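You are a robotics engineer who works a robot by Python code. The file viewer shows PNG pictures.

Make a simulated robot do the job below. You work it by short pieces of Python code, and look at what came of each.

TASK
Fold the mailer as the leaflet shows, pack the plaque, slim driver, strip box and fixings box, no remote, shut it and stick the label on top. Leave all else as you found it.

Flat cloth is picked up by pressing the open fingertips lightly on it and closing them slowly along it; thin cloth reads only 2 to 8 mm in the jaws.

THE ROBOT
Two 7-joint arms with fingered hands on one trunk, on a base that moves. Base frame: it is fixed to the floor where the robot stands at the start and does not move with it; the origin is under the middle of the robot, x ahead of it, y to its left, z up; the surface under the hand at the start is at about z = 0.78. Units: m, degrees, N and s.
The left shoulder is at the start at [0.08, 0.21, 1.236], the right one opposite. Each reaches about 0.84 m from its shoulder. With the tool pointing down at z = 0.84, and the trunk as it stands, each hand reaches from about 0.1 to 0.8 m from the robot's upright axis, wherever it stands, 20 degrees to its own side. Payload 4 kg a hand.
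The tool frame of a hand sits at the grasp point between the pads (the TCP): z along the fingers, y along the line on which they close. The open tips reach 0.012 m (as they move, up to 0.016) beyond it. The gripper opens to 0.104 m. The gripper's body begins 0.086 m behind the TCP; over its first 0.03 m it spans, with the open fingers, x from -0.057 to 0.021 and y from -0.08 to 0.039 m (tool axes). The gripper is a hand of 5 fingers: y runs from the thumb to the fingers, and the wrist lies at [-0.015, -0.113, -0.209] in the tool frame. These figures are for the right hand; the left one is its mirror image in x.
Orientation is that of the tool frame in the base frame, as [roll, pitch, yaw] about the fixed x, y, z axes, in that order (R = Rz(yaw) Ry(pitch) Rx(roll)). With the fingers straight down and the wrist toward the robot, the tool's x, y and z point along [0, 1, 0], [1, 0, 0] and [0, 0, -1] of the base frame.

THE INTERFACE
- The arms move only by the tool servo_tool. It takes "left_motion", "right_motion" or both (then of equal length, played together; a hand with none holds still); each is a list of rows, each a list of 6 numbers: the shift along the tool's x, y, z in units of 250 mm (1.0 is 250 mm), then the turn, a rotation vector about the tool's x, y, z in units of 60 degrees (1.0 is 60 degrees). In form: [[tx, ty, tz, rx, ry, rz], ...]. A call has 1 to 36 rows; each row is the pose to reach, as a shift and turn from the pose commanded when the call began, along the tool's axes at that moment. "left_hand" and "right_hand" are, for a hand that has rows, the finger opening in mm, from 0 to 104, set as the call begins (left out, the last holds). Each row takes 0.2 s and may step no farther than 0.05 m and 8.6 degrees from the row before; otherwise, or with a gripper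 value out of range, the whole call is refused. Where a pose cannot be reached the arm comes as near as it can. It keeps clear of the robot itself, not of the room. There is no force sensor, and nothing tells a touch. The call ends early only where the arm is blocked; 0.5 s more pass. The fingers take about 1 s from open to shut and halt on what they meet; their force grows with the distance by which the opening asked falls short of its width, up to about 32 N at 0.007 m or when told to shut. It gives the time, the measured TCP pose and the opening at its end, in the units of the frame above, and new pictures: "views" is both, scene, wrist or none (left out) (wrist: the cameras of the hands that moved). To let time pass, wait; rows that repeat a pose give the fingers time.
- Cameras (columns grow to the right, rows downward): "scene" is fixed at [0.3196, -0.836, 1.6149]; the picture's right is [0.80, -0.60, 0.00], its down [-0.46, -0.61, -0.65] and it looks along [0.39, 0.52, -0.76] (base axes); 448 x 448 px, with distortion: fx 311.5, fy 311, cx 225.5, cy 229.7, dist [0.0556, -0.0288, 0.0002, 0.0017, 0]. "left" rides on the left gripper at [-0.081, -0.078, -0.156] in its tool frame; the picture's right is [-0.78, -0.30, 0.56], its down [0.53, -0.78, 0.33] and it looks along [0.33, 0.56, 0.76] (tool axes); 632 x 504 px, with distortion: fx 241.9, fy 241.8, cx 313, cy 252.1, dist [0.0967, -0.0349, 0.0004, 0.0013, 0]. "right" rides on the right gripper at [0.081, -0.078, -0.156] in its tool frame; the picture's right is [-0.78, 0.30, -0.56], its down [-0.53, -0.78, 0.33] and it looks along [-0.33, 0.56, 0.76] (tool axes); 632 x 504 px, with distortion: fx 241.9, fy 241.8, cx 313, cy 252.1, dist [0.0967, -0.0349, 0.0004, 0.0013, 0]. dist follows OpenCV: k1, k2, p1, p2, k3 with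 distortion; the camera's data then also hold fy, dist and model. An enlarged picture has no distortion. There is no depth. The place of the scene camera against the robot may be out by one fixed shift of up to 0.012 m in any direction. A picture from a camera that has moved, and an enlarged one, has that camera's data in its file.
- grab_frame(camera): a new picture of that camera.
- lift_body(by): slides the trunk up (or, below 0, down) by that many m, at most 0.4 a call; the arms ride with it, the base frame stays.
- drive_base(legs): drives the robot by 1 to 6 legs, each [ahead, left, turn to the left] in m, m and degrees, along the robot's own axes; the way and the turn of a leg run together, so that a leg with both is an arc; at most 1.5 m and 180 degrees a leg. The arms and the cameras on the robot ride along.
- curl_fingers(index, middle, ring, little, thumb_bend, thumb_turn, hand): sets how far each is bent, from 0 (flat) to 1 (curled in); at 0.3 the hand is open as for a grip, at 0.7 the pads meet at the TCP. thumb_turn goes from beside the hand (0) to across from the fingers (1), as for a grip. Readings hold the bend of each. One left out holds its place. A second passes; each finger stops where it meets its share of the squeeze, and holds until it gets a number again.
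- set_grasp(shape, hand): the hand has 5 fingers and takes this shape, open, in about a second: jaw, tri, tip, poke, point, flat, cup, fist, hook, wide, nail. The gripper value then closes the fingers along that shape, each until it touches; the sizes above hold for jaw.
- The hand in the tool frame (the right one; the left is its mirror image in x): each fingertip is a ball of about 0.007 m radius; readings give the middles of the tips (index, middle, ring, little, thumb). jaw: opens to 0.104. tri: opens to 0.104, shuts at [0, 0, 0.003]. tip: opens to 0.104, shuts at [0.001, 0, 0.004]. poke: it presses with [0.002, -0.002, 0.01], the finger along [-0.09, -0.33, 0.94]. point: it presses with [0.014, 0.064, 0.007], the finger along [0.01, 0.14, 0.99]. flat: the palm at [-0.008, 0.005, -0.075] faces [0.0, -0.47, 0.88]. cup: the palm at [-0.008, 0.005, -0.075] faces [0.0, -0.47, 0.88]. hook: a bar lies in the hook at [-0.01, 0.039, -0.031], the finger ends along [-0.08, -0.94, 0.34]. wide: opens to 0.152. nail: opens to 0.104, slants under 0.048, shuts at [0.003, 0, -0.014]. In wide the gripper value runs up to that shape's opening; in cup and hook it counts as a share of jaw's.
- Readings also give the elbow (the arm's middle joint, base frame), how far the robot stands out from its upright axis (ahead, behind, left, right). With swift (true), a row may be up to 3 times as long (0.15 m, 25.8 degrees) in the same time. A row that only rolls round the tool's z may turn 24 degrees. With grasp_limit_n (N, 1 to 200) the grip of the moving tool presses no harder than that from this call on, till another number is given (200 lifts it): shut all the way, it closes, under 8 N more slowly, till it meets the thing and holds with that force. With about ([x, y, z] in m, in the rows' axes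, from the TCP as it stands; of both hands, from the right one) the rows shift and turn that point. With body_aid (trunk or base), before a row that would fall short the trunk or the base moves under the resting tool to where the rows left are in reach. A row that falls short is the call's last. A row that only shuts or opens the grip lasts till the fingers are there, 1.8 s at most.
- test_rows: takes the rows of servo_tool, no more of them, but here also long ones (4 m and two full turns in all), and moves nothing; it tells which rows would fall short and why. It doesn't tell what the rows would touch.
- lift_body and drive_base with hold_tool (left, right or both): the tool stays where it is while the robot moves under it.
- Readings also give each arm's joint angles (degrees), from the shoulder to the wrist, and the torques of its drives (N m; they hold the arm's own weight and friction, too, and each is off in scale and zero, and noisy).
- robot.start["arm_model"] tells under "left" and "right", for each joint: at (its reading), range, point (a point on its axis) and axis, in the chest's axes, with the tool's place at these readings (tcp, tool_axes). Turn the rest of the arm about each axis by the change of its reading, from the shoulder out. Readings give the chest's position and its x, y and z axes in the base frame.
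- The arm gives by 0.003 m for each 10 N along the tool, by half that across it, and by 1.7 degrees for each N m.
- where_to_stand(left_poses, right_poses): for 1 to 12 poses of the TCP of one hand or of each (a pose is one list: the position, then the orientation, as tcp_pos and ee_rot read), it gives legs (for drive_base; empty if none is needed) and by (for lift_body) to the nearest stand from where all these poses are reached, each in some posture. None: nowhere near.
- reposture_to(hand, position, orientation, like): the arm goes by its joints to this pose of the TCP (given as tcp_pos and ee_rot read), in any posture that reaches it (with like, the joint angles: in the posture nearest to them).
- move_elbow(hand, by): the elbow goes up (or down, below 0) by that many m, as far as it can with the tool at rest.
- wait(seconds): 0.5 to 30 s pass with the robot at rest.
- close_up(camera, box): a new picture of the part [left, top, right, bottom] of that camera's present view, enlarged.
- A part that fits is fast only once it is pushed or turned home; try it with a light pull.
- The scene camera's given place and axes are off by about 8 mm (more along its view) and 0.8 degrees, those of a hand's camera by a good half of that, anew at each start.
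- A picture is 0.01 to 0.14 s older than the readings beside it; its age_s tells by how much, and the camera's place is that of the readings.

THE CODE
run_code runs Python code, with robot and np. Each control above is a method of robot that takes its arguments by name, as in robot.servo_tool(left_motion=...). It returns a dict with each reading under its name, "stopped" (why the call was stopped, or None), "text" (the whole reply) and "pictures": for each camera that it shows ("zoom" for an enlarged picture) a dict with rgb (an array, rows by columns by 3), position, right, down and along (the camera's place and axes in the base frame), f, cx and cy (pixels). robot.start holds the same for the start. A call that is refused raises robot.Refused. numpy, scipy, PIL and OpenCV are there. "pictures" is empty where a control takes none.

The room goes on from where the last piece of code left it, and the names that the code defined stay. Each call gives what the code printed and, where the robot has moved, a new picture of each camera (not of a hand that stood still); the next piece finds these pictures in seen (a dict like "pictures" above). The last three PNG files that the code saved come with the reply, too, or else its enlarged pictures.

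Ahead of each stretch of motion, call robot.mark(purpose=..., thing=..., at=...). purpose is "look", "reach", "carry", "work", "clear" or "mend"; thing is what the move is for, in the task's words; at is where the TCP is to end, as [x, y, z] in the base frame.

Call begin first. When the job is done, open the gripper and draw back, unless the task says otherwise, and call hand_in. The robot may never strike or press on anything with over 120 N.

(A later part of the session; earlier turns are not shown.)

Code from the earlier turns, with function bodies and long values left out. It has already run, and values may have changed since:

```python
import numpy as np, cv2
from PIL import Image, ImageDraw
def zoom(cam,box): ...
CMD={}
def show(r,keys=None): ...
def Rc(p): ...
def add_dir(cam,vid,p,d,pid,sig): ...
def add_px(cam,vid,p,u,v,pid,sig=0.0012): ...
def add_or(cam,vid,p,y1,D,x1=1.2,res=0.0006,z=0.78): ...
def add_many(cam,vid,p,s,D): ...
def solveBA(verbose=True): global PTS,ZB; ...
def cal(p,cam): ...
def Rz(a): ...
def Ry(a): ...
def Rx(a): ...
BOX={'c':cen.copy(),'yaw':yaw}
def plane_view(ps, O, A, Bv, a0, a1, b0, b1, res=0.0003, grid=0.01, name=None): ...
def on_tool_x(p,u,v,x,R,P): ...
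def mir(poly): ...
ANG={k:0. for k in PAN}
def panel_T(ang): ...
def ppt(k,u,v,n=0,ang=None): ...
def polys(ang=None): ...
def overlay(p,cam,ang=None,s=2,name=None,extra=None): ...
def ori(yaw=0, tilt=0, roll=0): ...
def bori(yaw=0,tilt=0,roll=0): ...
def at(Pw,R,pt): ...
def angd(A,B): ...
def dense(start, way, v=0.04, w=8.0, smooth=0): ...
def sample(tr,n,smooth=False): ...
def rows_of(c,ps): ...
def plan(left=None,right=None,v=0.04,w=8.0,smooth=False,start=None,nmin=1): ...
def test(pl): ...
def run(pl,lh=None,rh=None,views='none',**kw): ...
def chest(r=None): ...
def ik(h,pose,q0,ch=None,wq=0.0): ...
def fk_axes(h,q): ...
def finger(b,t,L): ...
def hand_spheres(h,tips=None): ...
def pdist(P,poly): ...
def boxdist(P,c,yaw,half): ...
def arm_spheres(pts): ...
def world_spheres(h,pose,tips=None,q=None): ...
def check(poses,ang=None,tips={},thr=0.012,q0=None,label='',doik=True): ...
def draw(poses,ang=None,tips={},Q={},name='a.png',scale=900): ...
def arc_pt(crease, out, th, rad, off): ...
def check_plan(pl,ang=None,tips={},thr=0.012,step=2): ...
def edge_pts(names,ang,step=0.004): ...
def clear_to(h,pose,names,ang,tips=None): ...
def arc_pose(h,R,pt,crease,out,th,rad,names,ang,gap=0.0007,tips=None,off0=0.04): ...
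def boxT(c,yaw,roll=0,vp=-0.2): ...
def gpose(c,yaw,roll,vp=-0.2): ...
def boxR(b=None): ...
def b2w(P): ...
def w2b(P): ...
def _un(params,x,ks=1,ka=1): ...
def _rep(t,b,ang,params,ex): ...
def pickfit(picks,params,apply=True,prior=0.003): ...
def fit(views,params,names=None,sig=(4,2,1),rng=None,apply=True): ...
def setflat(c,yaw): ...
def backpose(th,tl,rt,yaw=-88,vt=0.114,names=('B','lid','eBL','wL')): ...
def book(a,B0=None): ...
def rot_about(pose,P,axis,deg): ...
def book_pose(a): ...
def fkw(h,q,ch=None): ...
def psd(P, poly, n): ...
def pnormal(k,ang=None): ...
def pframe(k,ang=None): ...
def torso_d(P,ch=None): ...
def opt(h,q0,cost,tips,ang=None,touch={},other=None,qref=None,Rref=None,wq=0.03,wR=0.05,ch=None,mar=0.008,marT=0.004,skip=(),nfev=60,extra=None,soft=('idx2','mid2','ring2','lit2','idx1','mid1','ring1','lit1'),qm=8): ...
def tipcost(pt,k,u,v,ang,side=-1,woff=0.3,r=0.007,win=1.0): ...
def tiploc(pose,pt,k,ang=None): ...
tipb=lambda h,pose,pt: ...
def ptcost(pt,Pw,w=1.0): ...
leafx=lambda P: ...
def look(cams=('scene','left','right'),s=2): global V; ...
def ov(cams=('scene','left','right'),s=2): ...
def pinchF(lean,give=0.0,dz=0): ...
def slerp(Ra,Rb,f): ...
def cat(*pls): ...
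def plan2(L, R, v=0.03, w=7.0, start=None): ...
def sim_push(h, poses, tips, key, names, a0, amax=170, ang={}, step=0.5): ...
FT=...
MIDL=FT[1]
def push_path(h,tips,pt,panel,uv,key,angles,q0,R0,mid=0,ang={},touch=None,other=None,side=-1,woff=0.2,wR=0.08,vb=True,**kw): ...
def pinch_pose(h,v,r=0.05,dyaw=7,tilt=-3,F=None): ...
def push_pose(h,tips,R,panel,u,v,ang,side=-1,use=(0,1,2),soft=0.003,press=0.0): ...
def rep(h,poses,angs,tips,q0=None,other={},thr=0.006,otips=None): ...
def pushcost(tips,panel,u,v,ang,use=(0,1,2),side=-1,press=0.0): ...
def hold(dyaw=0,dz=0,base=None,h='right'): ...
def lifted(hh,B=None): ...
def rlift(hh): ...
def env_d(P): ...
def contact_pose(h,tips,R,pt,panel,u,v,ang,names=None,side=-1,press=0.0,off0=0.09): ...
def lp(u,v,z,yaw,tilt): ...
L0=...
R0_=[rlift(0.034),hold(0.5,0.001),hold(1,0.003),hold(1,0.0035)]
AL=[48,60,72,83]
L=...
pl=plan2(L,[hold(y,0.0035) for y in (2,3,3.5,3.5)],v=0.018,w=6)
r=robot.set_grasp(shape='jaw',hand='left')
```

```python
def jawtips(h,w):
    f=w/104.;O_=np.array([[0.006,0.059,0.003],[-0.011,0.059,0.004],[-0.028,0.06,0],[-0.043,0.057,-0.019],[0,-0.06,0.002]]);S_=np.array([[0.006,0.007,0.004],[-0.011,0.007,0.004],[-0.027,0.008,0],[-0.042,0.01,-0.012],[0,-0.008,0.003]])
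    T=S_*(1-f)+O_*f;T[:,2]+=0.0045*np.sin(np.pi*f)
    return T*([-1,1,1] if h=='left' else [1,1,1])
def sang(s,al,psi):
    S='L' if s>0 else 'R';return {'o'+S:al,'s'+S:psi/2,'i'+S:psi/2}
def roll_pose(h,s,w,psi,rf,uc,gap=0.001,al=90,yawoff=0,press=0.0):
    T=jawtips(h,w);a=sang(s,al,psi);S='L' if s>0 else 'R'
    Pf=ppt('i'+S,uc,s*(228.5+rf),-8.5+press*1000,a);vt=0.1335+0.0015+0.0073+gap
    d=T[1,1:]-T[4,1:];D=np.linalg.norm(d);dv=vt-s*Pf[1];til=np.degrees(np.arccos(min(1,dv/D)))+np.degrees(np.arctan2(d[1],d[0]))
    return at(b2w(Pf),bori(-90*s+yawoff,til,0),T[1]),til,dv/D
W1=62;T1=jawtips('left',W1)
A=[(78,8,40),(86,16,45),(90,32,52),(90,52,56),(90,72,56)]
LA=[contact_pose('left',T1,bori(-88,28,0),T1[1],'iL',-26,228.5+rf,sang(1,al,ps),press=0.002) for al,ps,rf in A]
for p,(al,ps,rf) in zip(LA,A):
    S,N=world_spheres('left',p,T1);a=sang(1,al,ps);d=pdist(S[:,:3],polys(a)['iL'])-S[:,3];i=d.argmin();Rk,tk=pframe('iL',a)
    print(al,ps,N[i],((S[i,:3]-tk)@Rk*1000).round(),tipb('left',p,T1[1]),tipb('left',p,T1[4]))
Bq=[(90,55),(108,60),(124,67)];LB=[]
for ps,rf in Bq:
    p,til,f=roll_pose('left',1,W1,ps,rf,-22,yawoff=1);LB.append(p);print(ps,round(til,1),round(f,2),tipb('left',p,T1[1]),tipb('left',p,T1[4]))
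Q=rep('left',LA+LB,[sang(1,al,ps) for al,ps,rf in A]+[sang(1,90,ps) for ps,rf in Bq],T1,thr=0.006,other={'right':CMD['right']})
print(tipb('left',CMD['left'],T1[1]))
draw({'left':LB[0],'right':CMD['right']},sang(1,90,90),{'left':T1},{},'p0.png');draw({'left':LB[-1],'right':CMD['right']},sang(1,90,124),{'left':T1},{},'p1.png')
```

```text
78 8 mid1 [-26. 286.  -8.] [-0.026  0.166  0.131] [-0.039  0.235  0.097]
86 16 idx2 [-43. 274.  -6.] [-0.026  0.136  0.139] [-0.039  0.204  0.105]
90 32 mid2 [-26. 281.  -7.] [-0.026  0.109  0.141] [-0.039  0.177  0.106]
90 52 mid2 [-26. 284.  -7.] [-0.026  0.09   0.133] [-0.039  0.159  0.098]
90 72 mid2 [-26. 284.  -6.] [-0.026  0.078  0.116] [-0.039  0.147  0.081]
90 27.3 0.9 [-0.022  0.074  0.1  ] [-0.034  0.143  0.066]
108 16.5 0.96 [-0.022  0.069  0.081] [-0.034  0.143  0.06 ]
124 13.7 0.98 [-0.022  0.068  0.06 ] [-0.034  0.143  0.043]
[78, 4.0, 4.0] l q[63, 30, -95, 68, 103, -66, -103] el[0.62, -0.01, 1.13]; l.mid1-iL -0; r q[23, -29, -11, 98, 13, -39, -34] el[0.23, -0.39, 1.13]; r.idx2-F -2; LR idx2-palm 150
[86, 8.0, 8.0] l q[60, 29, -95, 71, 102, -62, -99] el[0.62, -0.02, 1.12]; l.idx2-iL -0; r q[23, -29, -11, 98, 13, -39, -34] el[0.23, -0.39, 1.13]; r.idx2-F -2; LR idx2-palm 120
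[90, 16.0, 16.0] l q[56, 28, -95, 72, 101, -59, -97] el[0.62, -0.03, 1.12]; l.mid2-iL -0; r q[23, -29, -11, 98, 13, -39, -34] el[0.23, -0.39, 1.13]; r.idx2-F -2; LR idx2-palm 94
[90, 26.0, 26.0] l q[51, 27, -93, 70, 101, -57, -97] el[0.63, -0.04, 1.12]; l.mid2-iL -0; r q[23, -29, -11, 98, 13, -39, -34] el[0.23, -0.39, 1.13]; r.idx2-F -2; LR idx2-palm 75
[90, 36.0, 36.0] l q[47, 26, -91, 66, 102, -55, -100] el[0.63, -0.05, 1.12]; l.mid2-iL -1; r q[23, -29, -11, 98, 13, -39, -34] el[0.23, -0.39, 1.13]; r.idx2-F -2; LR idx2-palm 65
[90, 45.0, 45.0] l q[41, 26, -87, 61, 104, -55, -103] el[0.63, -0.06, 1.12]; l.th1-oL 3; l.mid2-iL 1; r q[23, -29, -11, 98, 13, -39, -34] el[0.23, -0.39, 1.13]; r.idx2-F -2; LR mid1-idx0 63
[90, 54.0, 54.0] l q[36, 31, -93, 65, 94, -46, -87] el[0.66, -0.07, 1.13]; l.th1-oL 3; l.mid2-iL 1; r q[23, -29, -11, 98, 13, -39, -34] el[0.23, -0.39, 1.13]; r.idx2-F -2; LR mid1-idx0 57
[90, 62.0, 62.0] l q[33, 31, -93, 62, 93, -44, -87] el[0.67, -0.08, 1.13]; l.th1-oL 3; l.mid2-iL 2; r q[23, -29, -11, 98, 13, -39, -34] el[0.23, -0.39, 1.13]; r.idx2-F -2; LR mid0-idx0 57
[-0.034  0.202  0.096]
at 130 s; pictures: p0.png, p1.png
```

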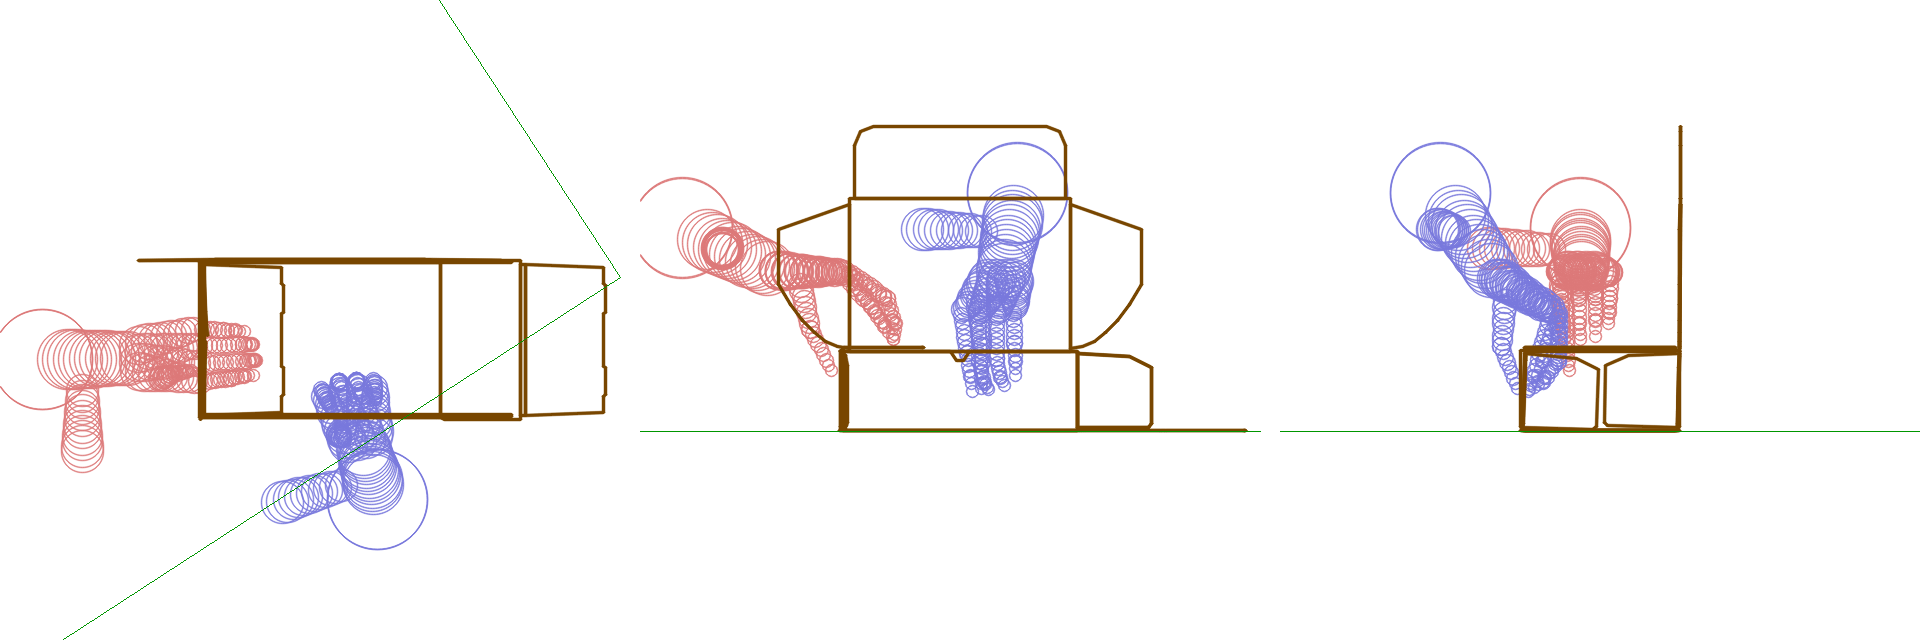

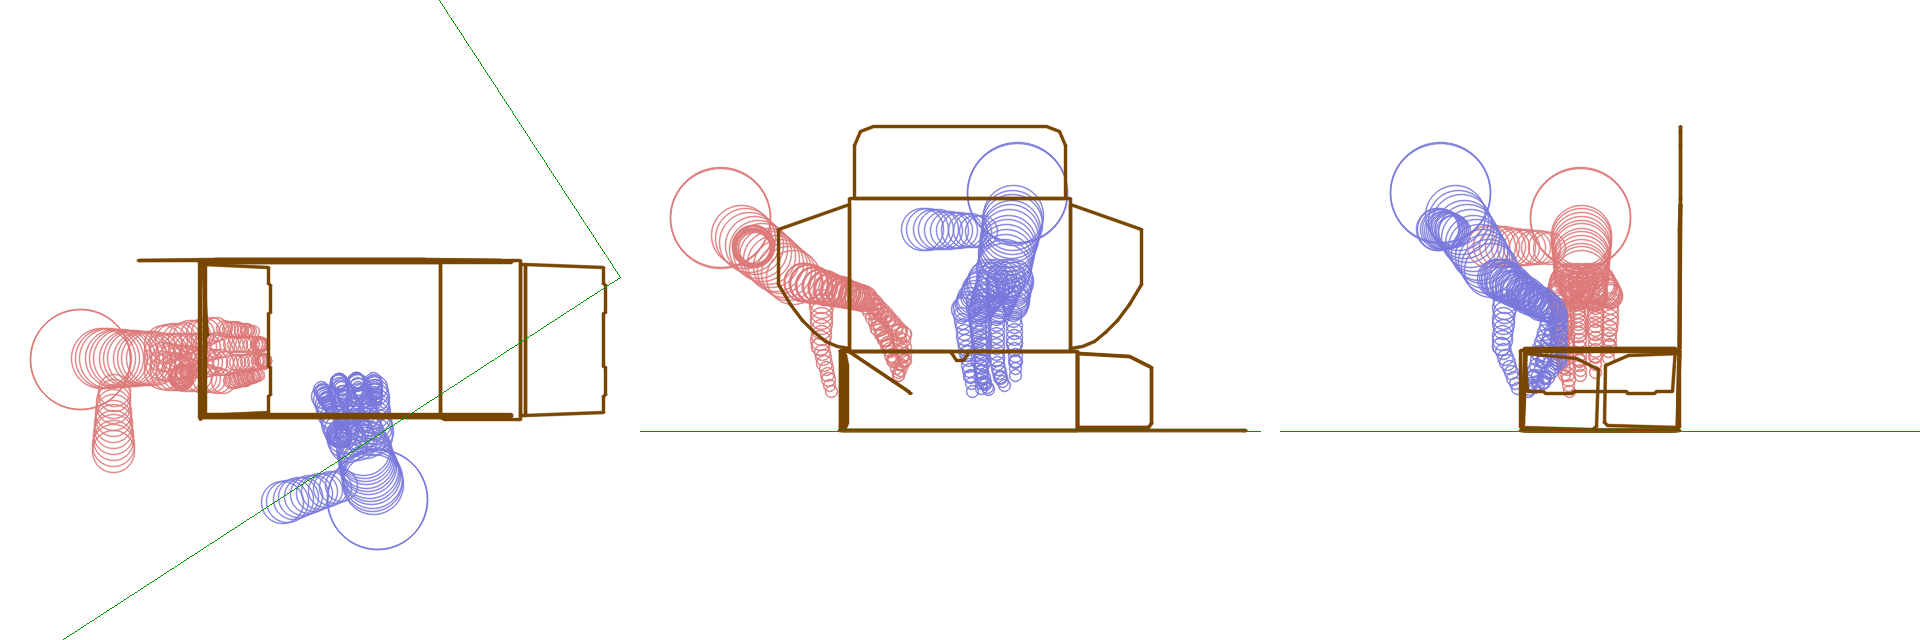

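```python
def hold2(dyaw,dz,du):
    p=hold(dyaw,dz);return (p[0]+boxR()@[du,0,0],p[1])
LA[1]=contact_pose('left',T1,bori(-88,28,0),T1[1],'iL',-26,228.5+50,sang(1,86,16),press=0.002)
L=LA+[LB[0]]
R_=[hold2(3.5,0.0035,du) for du in (-0.0005,-0.001,-0.0015,-0.002,-0.002,-0.002)]
pl=plan2(L,R_,v=0.016,w=6);print(len(pl['left']));t=test(pl)
robot.mark(purpose='work',thing='mailer left inner flap',at=L[-1][0].round(3).tolist())
r=run(pl,lh=W1,grasp_limit_n=25)
ANG.update(sang(1,88,88));ANG['F']=88
look()
fit([(V[c],c) for c in V],['x','y','yaw','B','F','oL','iL'],rng={'oL':8,'yaw':3,'iL':20})
ov()
print(r['left_fingertips'])
```

```text
11
every row is in reach
left fingertips at the last pose, as now bent (base frame): [[0.644, -0.515, 0.897], [0.66, -0.523, 0.895], [0.673, -0.531, 0.9], [0.694, -0.528, 0.917], [0.699, -0.425, 0.844]]
right fingertips at the last pose, as now bent (base frame): [[0.572, -0.557, 0.826], [0.564, -0.574, 0.827], [0.558, -0.589, 0.832], [0.558, -0.604, 0.843], [0.557, -0.56, 0.829]]
t 132.7 stopped None
left tcp [0.6755, -0.4706, 0.8729] rot [152.3, 0.0, -28.1] w 0.0639 elbow [0.6357, -0.0653, 1.1144] q [41.2, 26.2, -87.3, 61.0, 104.2, -55.3, -103.3]
right tcp [0.5671, -0.565, 0.8334] rot [-177.2, 0.3, 76.3] w 0.0 elbow [0.2302, -0.3874, 1.1371] q [23.7, -30.2, -11.5, 98.9, 13.1, -38.6, -33.5]
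base [0.3585, -0.2798, -23.5] chest [0.3581, -0.2826, 1.3858]
 err left [ 1.1 -0.3  0.1] 0.48 tau [0.26, 4.64, 1.75, 3.95, 0.86, -0.02, -0.01]
 err right [ 2.4 -2.4  2.4] 0.49 tau [0.06, -1.8, -0.64, 2.95, -0.06, 0.26, -0.22]
["left joints allow a turn about the tool's z of: [110.0, -50.0]", "right joints allow a turn about the tool's z of: [0.0, -170.0]"]
fit [ 0.6512 -0.5836  0.7825] {'yaw': -29.03, 'roll': 0.0, 'pitch': 0.0} {'B': 89.3, 'F': 89.6, 'oL': 90.2, 'iL': 37.8} 1739.4
[[-0.0057, 0.039, 0.0032], [0.011, 0.0401, 0.0039], [0.0264, 0.0395, 0.0007], [0.043, 0.0399, -0.0124], [0.0001, -0.0391, 0.003]]
at 133 s; pictures: scene, left, s.png, l.png, r.png
```

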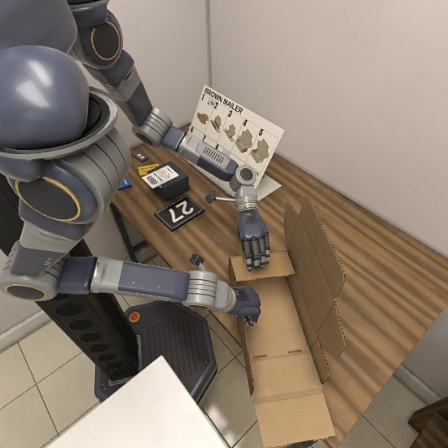

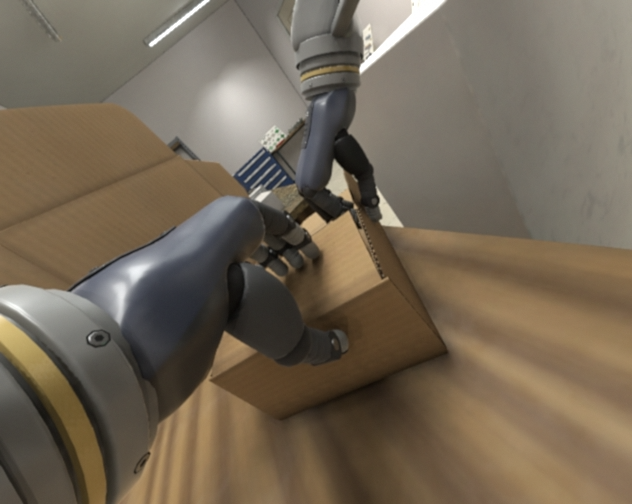

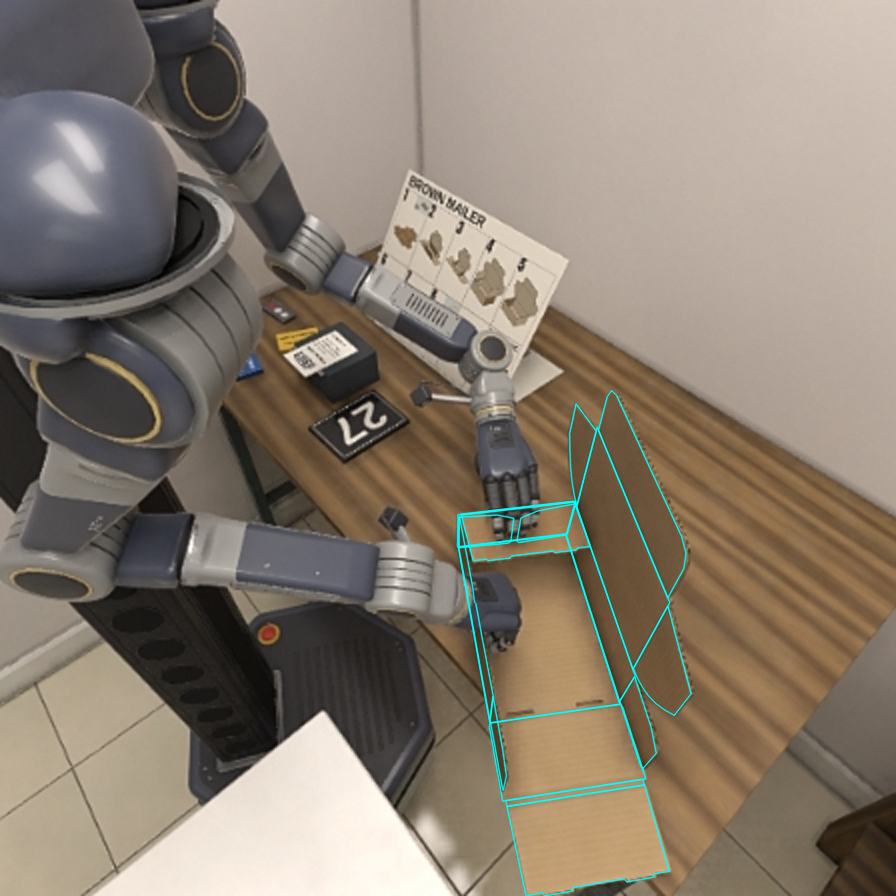

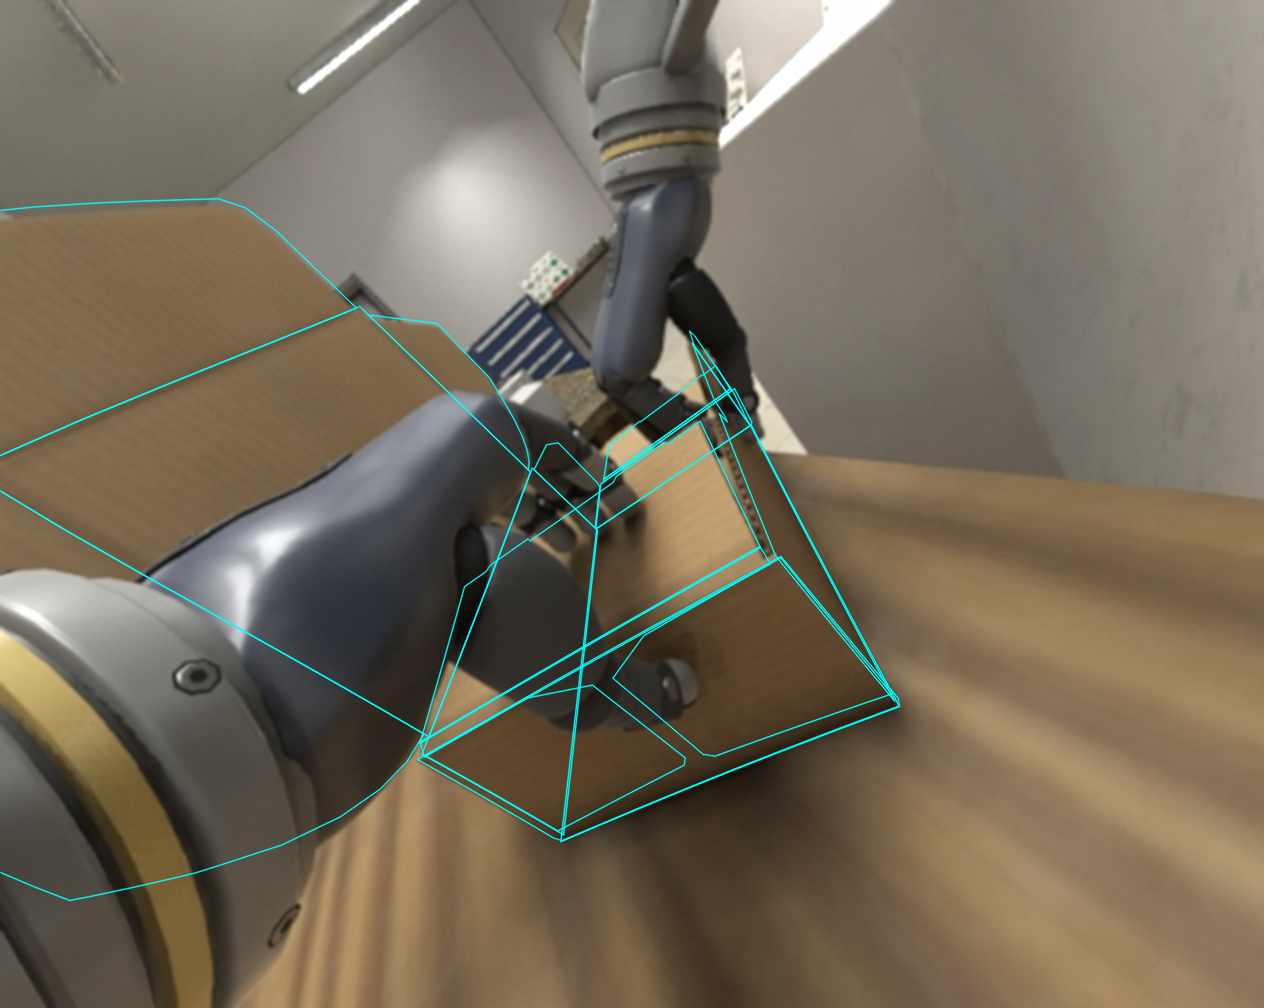

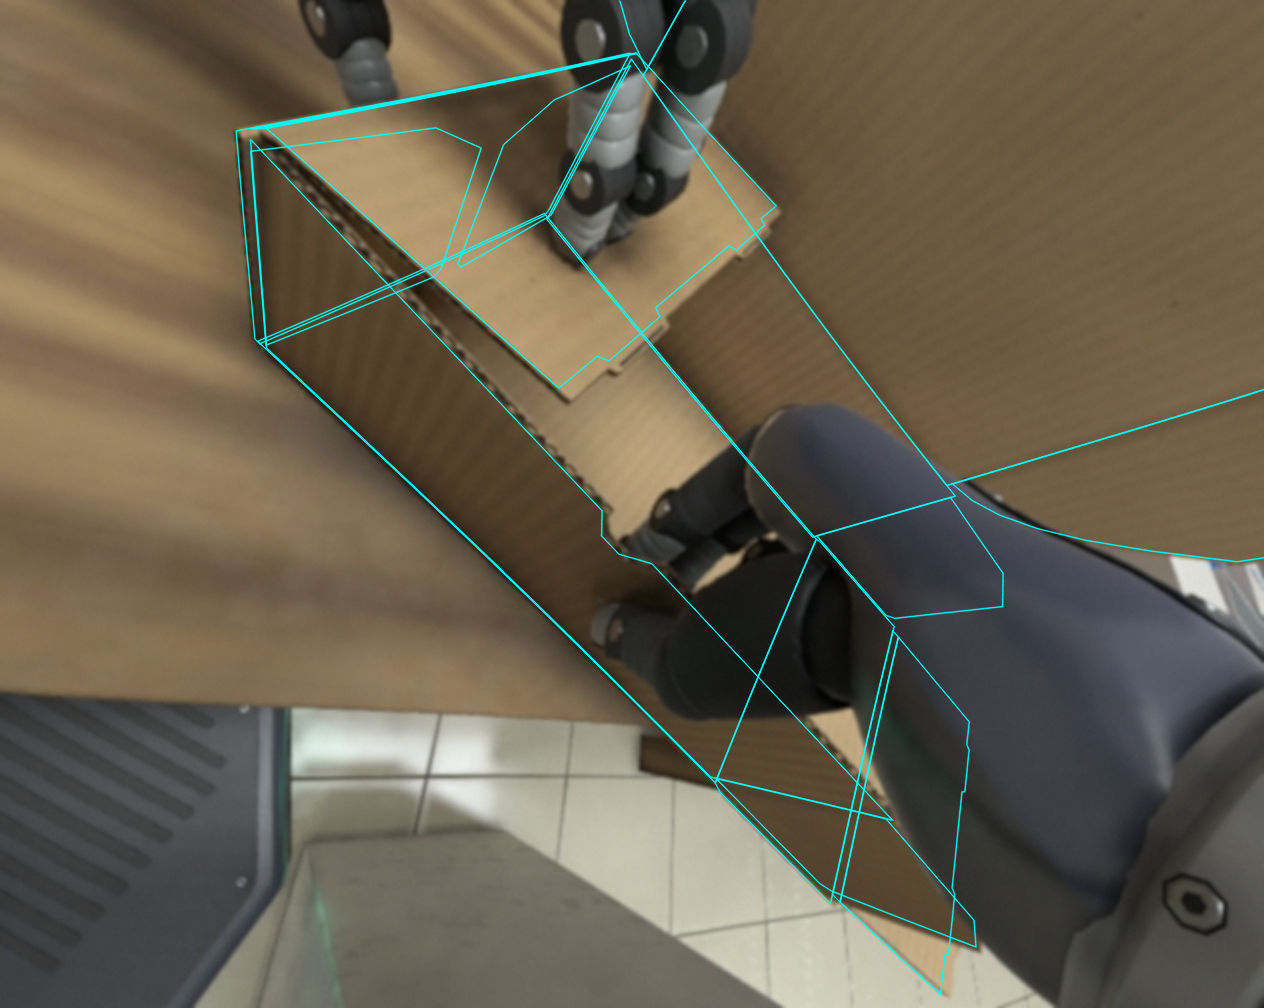

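```python
def jawtips(h,w):
    f=w/104.;O_=np.array([[0.006,0.059,0.003],[-0.011,0.059,0.004],[-0.028,0.06,0],[-0.043,0.057,-0.019],[0,-0.06,0.002]]);S_=np.array([[0.006,0.007,0.004],[-0.011,0.007,0.004],[-0.027,0.008,0],[-0.042,0.01,-0.012],[0,-0.008,0.003]])
    return (S_*(1-f)+O_*f)*([-1,1,1] if h=='left' else [1,1,1])
L=[]
for ps,rf,g in [(104,58,0.001),(122,64,0.003)]:
    p,til,f=roll_pose('left',1,62,ps,rf,-20,gap=g,yawoff=1);L.append(p);print(ps,round(til,1),round(f,2),tipb('left',p,jawtips('left',62)[1]),tipb('left',p,jawtips('left',62)[4]))
L2=[]
for ps,rf,g in [(145,56,0.003)]:
    p,til,f=roll_pose('left',1,40,ps,rf,-18,gap=g,yawoff=1);L2.append(p);print(ps,round(til,1),round(f,2),tipb('left',p,jawtips('left',40)[1]),tipb('left',p,jawtips('left',40)[4]))
pl=plan(left=L,v=0.012,w=5);print(len(pl['left']))
r=run(pl)
ANG.update(sang(1,90,120))
look()
fit([(V[c],c) for c in V],['x','y','yaw','B','F','oL','iL'],rng={'oL':6,'yaw':2,'iL':14})
ov(('left','right'))
print(r['left_fingertips'])
```

```text
104 20.1 0.95 [-0.02   0.07   0.085] [-0.032  0.143  0.06 ]
122 12.1 0.98 [-0.02   0.07   0.064] [-0.032  0.145  0.049]
145 1.4 1.02 [-0.018  0.089  0.049] [-0.03   0.144  0.049]
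4
t 133.9 stopped None
left tcp [0.6761, -0.4744, 0.8432] rot [167.7, -0.2, -28.1] w 0.0621 elbow [0.672, -0.0788, 1.1332] q [32.3, 32.5, -93.6, 63.1, 91.7, -43.7, -83.8]
right tcp [0.5676, -0.5647, 0.8343] rot [-177.2, 0.2, 76.3] w 0.0 elbow [0.2283, -0.3873, 1.137] q [23.6, -30.3, -11.4, 99.0, 13.2, -38.5, -33.6]
base [0.3585, -0.2797, -23.5] chest [0.358, -0.2829, 1.3858]
 err left [ 0.5 -0.1  0.9] 0.31 tau [0.04, 5.45, 1.91, 3.43, 0.44, 0.07, 0.03]
["left joints allow a turn about the tool's z of: [120.0, -190.0]"]
fit [ 0.6515 -0.5829  0.7825] {'yaw': -28.74, 'roll': 0.0, 'pitch': 0.0} {'B': 89.2, 'F': 89.6, 'oL': 90.0, 'iL': 67.8} 1669.3
[[-0.0055, 0.0377, 0.0045], [0.0109, 0.0369, 0.0042], [0.0264, 0.0395, 0.0007], [0.043, 0.0399, -0.0124], [0.0001, -0.0391, 0.003]]
at 134 s; pictures: scene, left, l.png, r.png
```

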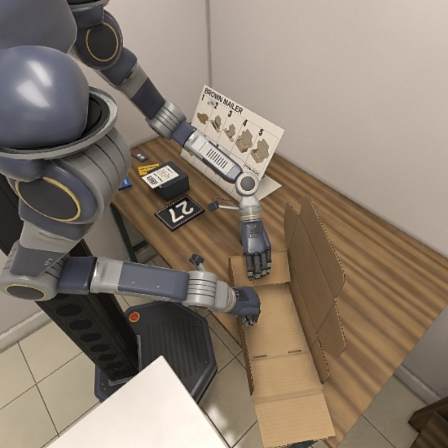

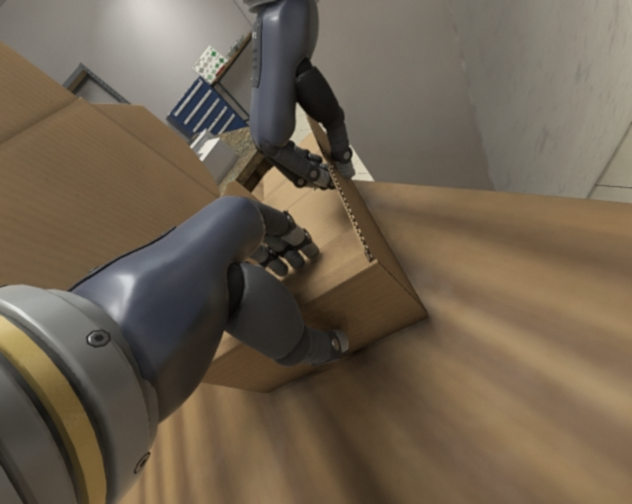

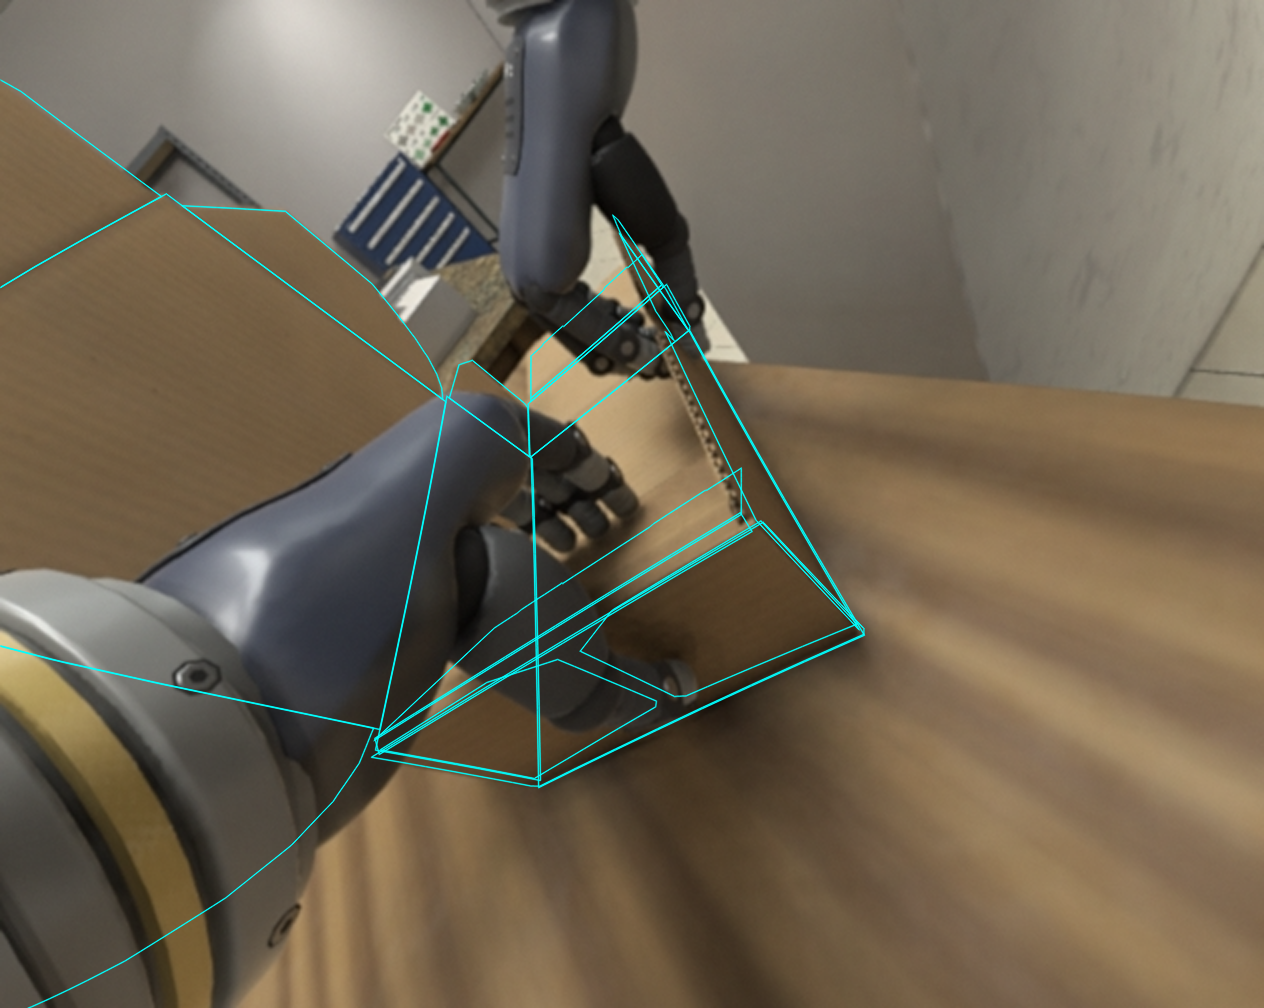

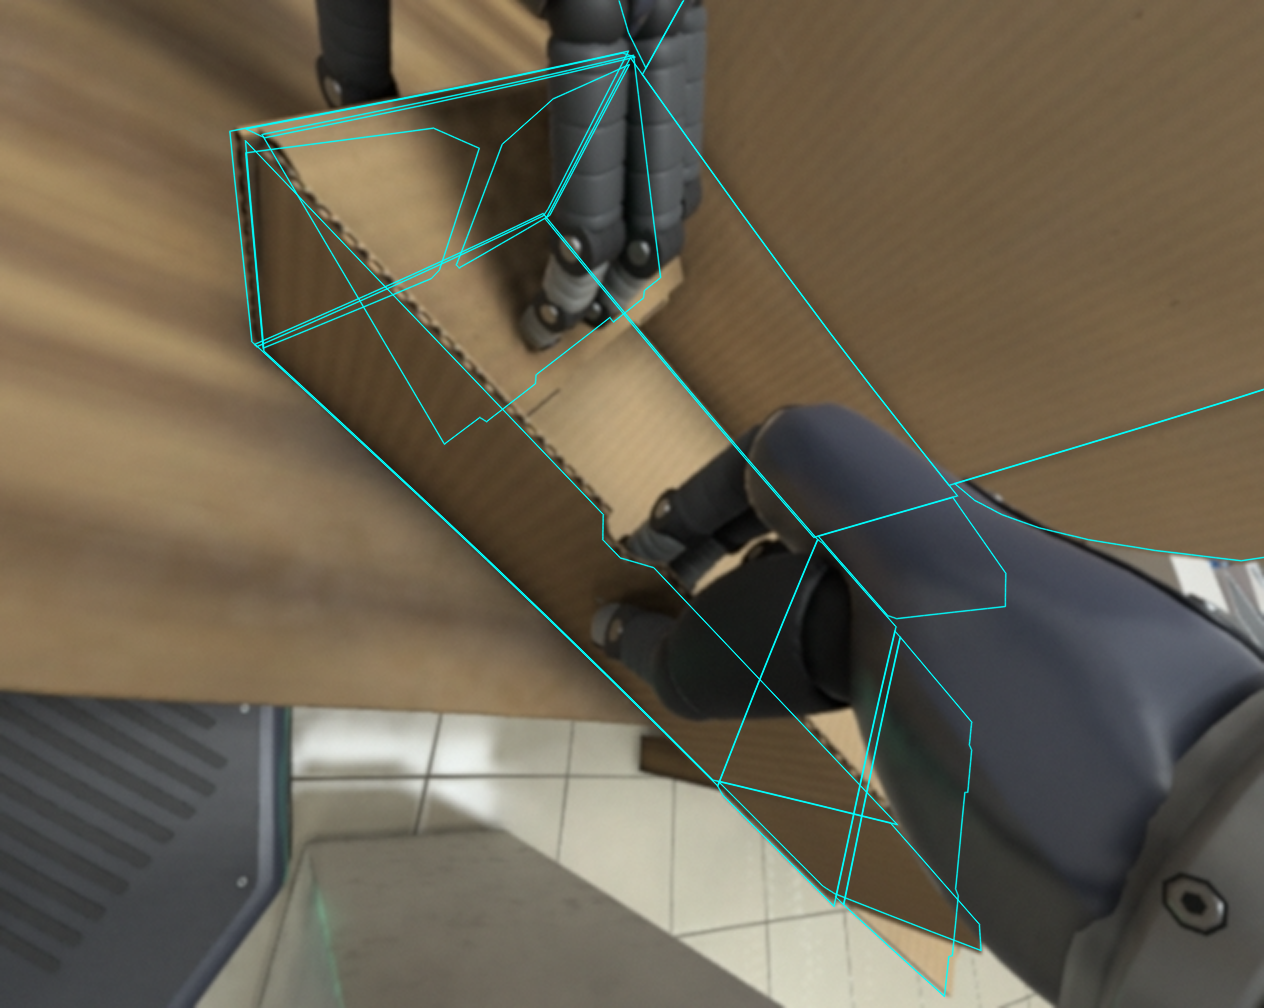

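```python
def side_pose(s,v,z,til,uc=-0.026,yawoff=1):
    return at(b2w([uc,s*v,z]),bori(-90*s+yawoff*s,til,0),[0,0,0.004])
print(tipb('left',CMD['left'],[0,0,0.004]))
pl=plan(left=[side_pose(1,0.1165,0.043,4)],v=0.011,w=5);print(len(pl['left']))
r=run(pl,lh=40)
pl=plan(left=[side_pose(1,0.126,0.036,1)],v=0.011,w=5);print(len(pl['left']))
r=run(pl,lh=20)
print(r['left_fingertips'])
ANG.update(sang(1,90,165))
look()
fit([(V[c],c) for c in V],['x','y','yaw','B','F'],rng={'yaw':2})
ov()
```

```text
[-0.031  0.106  0.056]
2
t 134.7 stopped None
left tcp [0.6855, -0.4704, 0.8301] rot [175.8, 0.0, -27.7] w 0.0491 elbow [0.6926, -0.091, 1.1472] q [27.4, 36.3, -96.0, 62.6, 84.1, -41.5, -71.4]
right tcp [0.5676, -0.5647, 0.8343] rot [-177.2, 0.2, 76.3] w 0.0 elbow [0.2283, -0.3873, 1.137] q [23.6, -30.3, -11.4, 99.0, 13.2, -38.5, -33.6]
base [0.3585, -0.2798, -23.5] chest [0.358, -0.283, 1.3857]
 err left [ 0.6 -2.4  0.6] 0.2 tau [0.08, 7.89, 2.82, 2.55, 0.36, 0.1, -0.05]
["left joints allow a turn about the tool's z of: [110.0, -180.0]"]
2
t 135.8 stopped None
left tcp [0.6898, -0.4607, 0.8227] rot [178.7, 0.2, -27.8] w 0.0346 elbow [0.6998, -0.0936, 1.1495] q [26.5, 37.9, -98.1, 62.2, 82.6, -41.0, -68.1]
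right tcp [0.5675, -0.5646, 0.8343] rot [-177.2, 0.2, 76.3] w 0.0 elbow [0.2309, -0.3844, 1.1392] q [23.6, -30.4, -11.4, 99.0, 13.2, -38.5, -33.6]
base [0.3585, -0.2798, -23.5] chest [0.358, -0.2831, 1.386]
 err left [ 0.4 -0.9  0.2] 0.36 tau [0.66, 8.55, 2.47, 2.84, 0.18, 0.12, 0.04]
["left joints allow a turn about the tool's z of: [90.0, -170.0]"]
[[-0.0068, 0.0244, 0.0039], [0.0108, 0.0258, 0.0037], [0.0273, 0.029, 0.0002], [0.0433, 0.0231, -0.012], [-0.0012, -0.0191, 0.002]]
fit [ 0.6516 -0.5816  0.7825] {'yaw': -28.59, 'roll': 0.0, 'pitch': 0.0} {'B': 89.4, 'F': 89.6} 1723.5
at 136 s; pictures: scene, left, s.png, l.png, r.png
```

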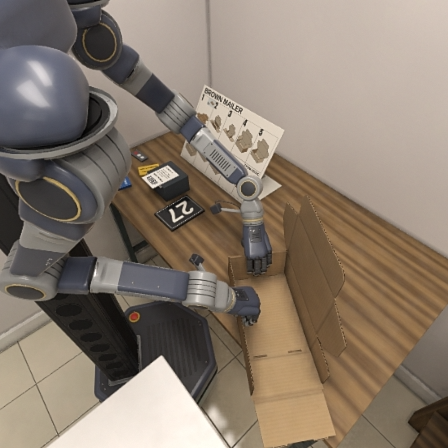

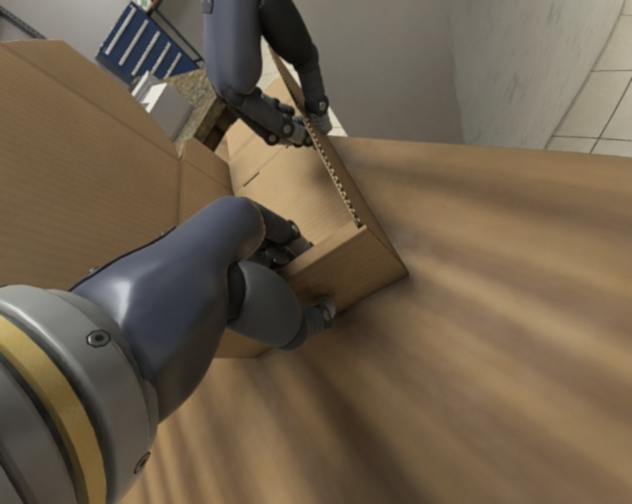

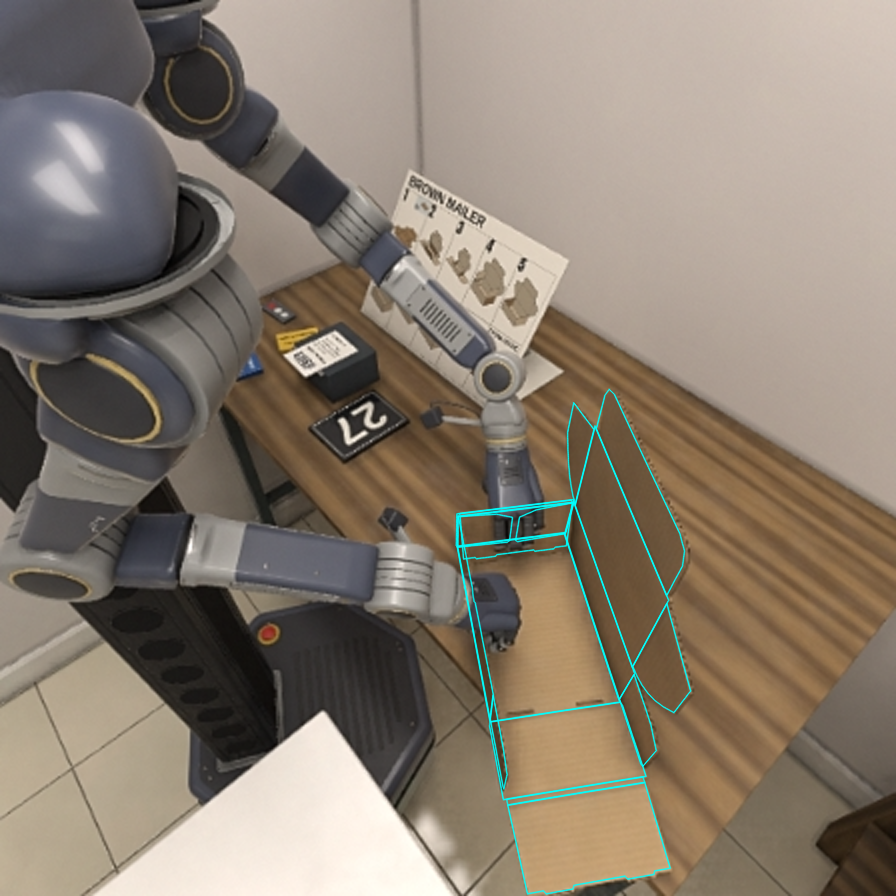

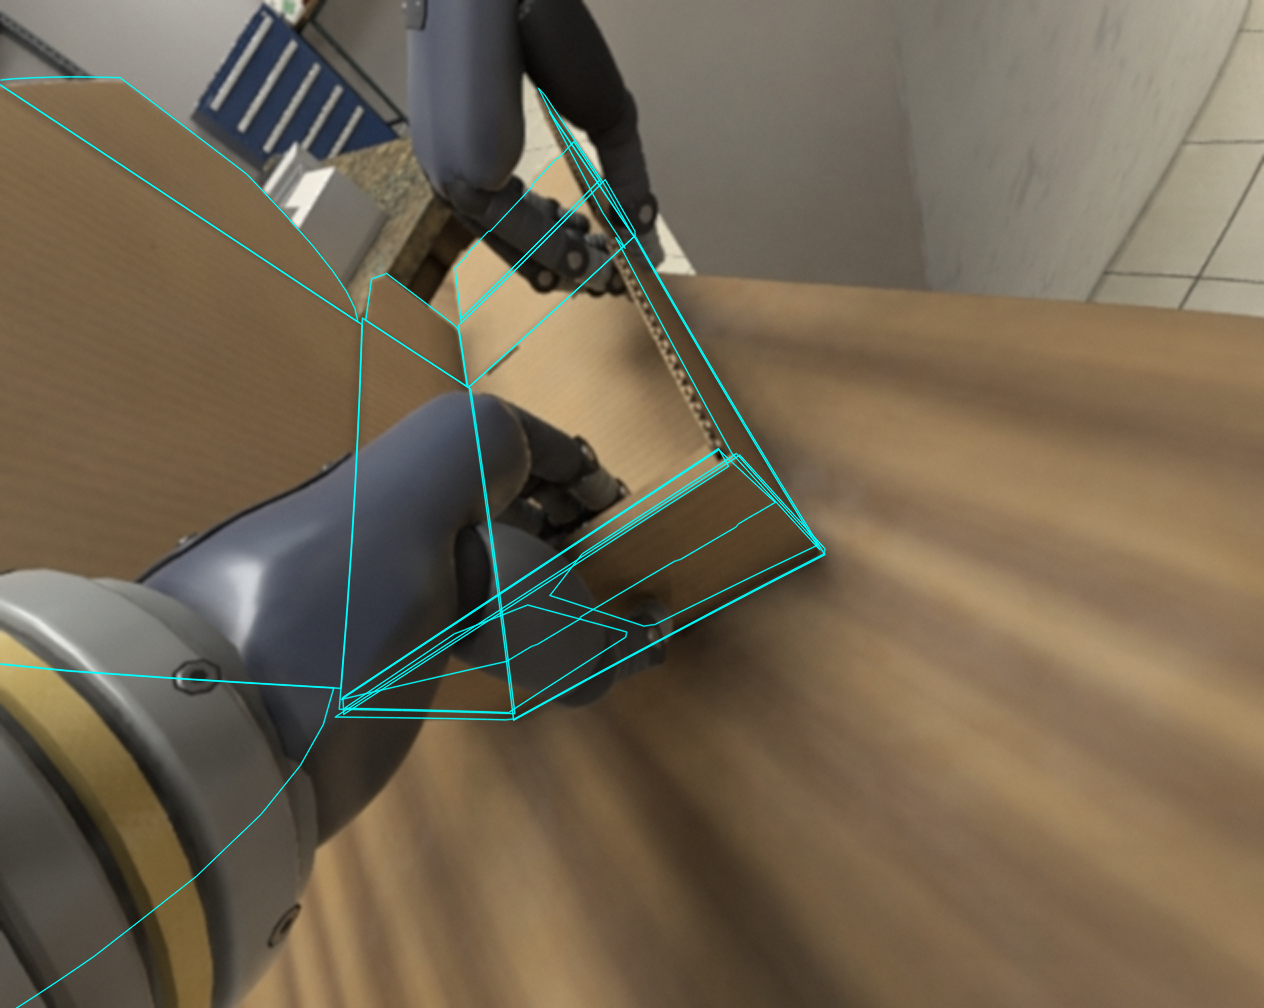

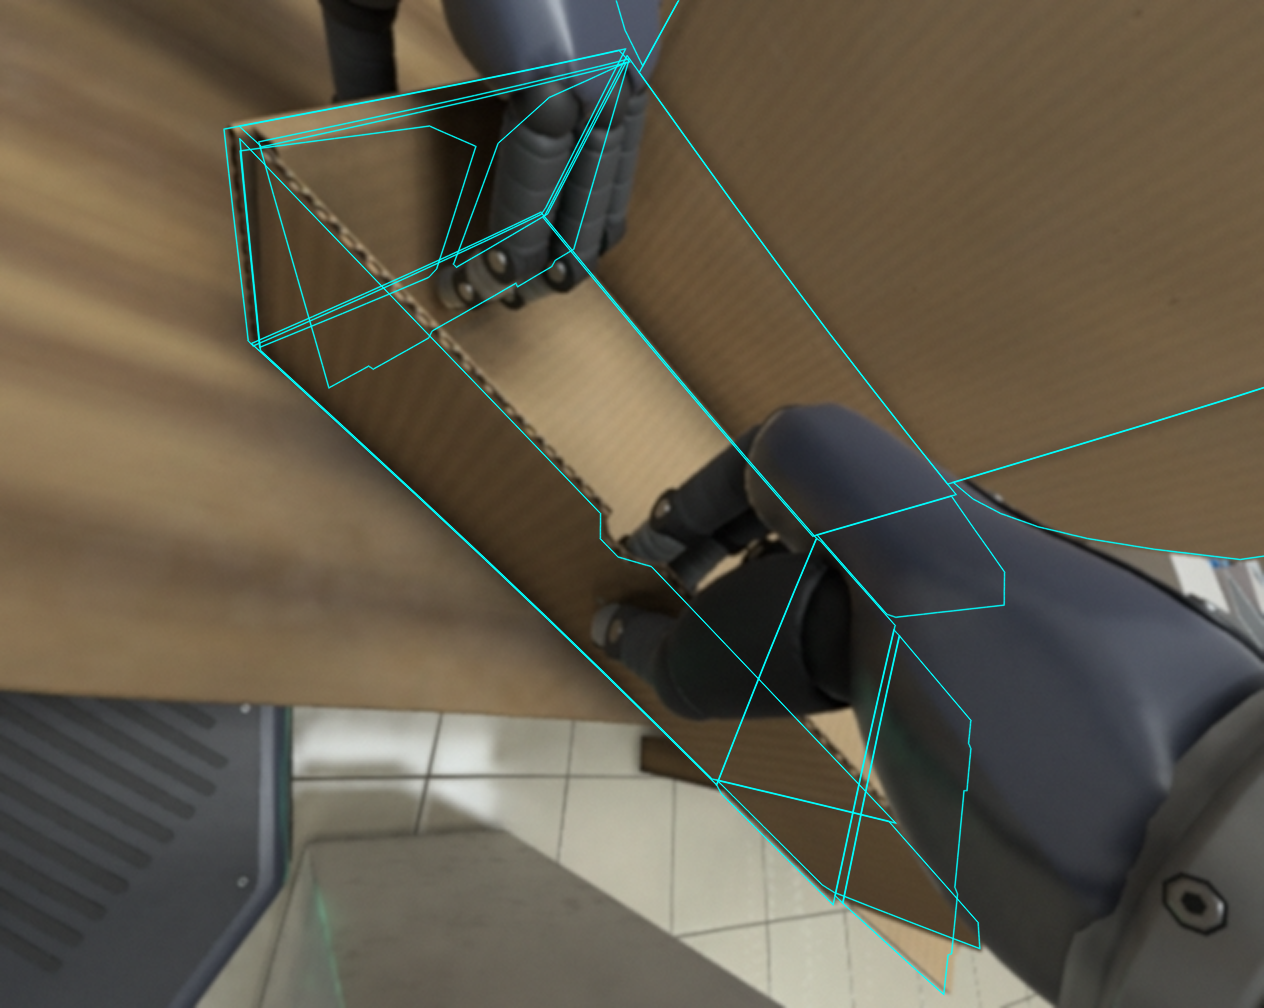

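```python
p=side_pose(1,0.1305,0.031,0)
r=run({'left':[p]*5},lh=0,grasp_limit_n=32)
print(r['left_fingertips'],r['left_grip_width'])
ANG.update(sang(1,90,180))
look()
ov(('left','right'))
z=zoom('right',[100,10,360,220]);Image.fromarray(z['rgb']).save('z.png')
```

```text
t 138.0 stopped None
left tcp [0.6923, -0.4546, 0.8196] rot [179.8, 0.0, -27.9] w 0.0152 elbow [0.7003, -0.0937, 1.1533] q [27.0, 38.1, -98.7, 62.3, 81.5, -41.0, -67.2]
right tcp [0.5673, -0.5649, 0.8342] rot [-177.2, 0.3, 76.3] w 0.0 elbow [0.2269, -0.386, 1.1375] q [23.6, -30.3, -11.3, 98.9, 13.2, -38.5, -33.7]
base [0.3585, -0.2797, -23.5] chest [0.3578, -0.2821, 1.3859]
 err left [1.1 0.  2.1] 0.37 tau [-1.0, 5.64, 2.46, 2.3, 0.35, 0.4, -0.01]
["left joints allow a turn about the tool's z of: [90.0, -170.0]"]
[[-0.0045, 0.0124, 0.0025], [0.0112, 0.0129, 0.0032], [0.0265, 0.0147, -0.001], [0.042, 0.0138, -0.0116], [-0.0007, -0.006, 0.0001]] 0.0152
at 138 s; pictures: scene, left, l.png, r.png, z.png
```

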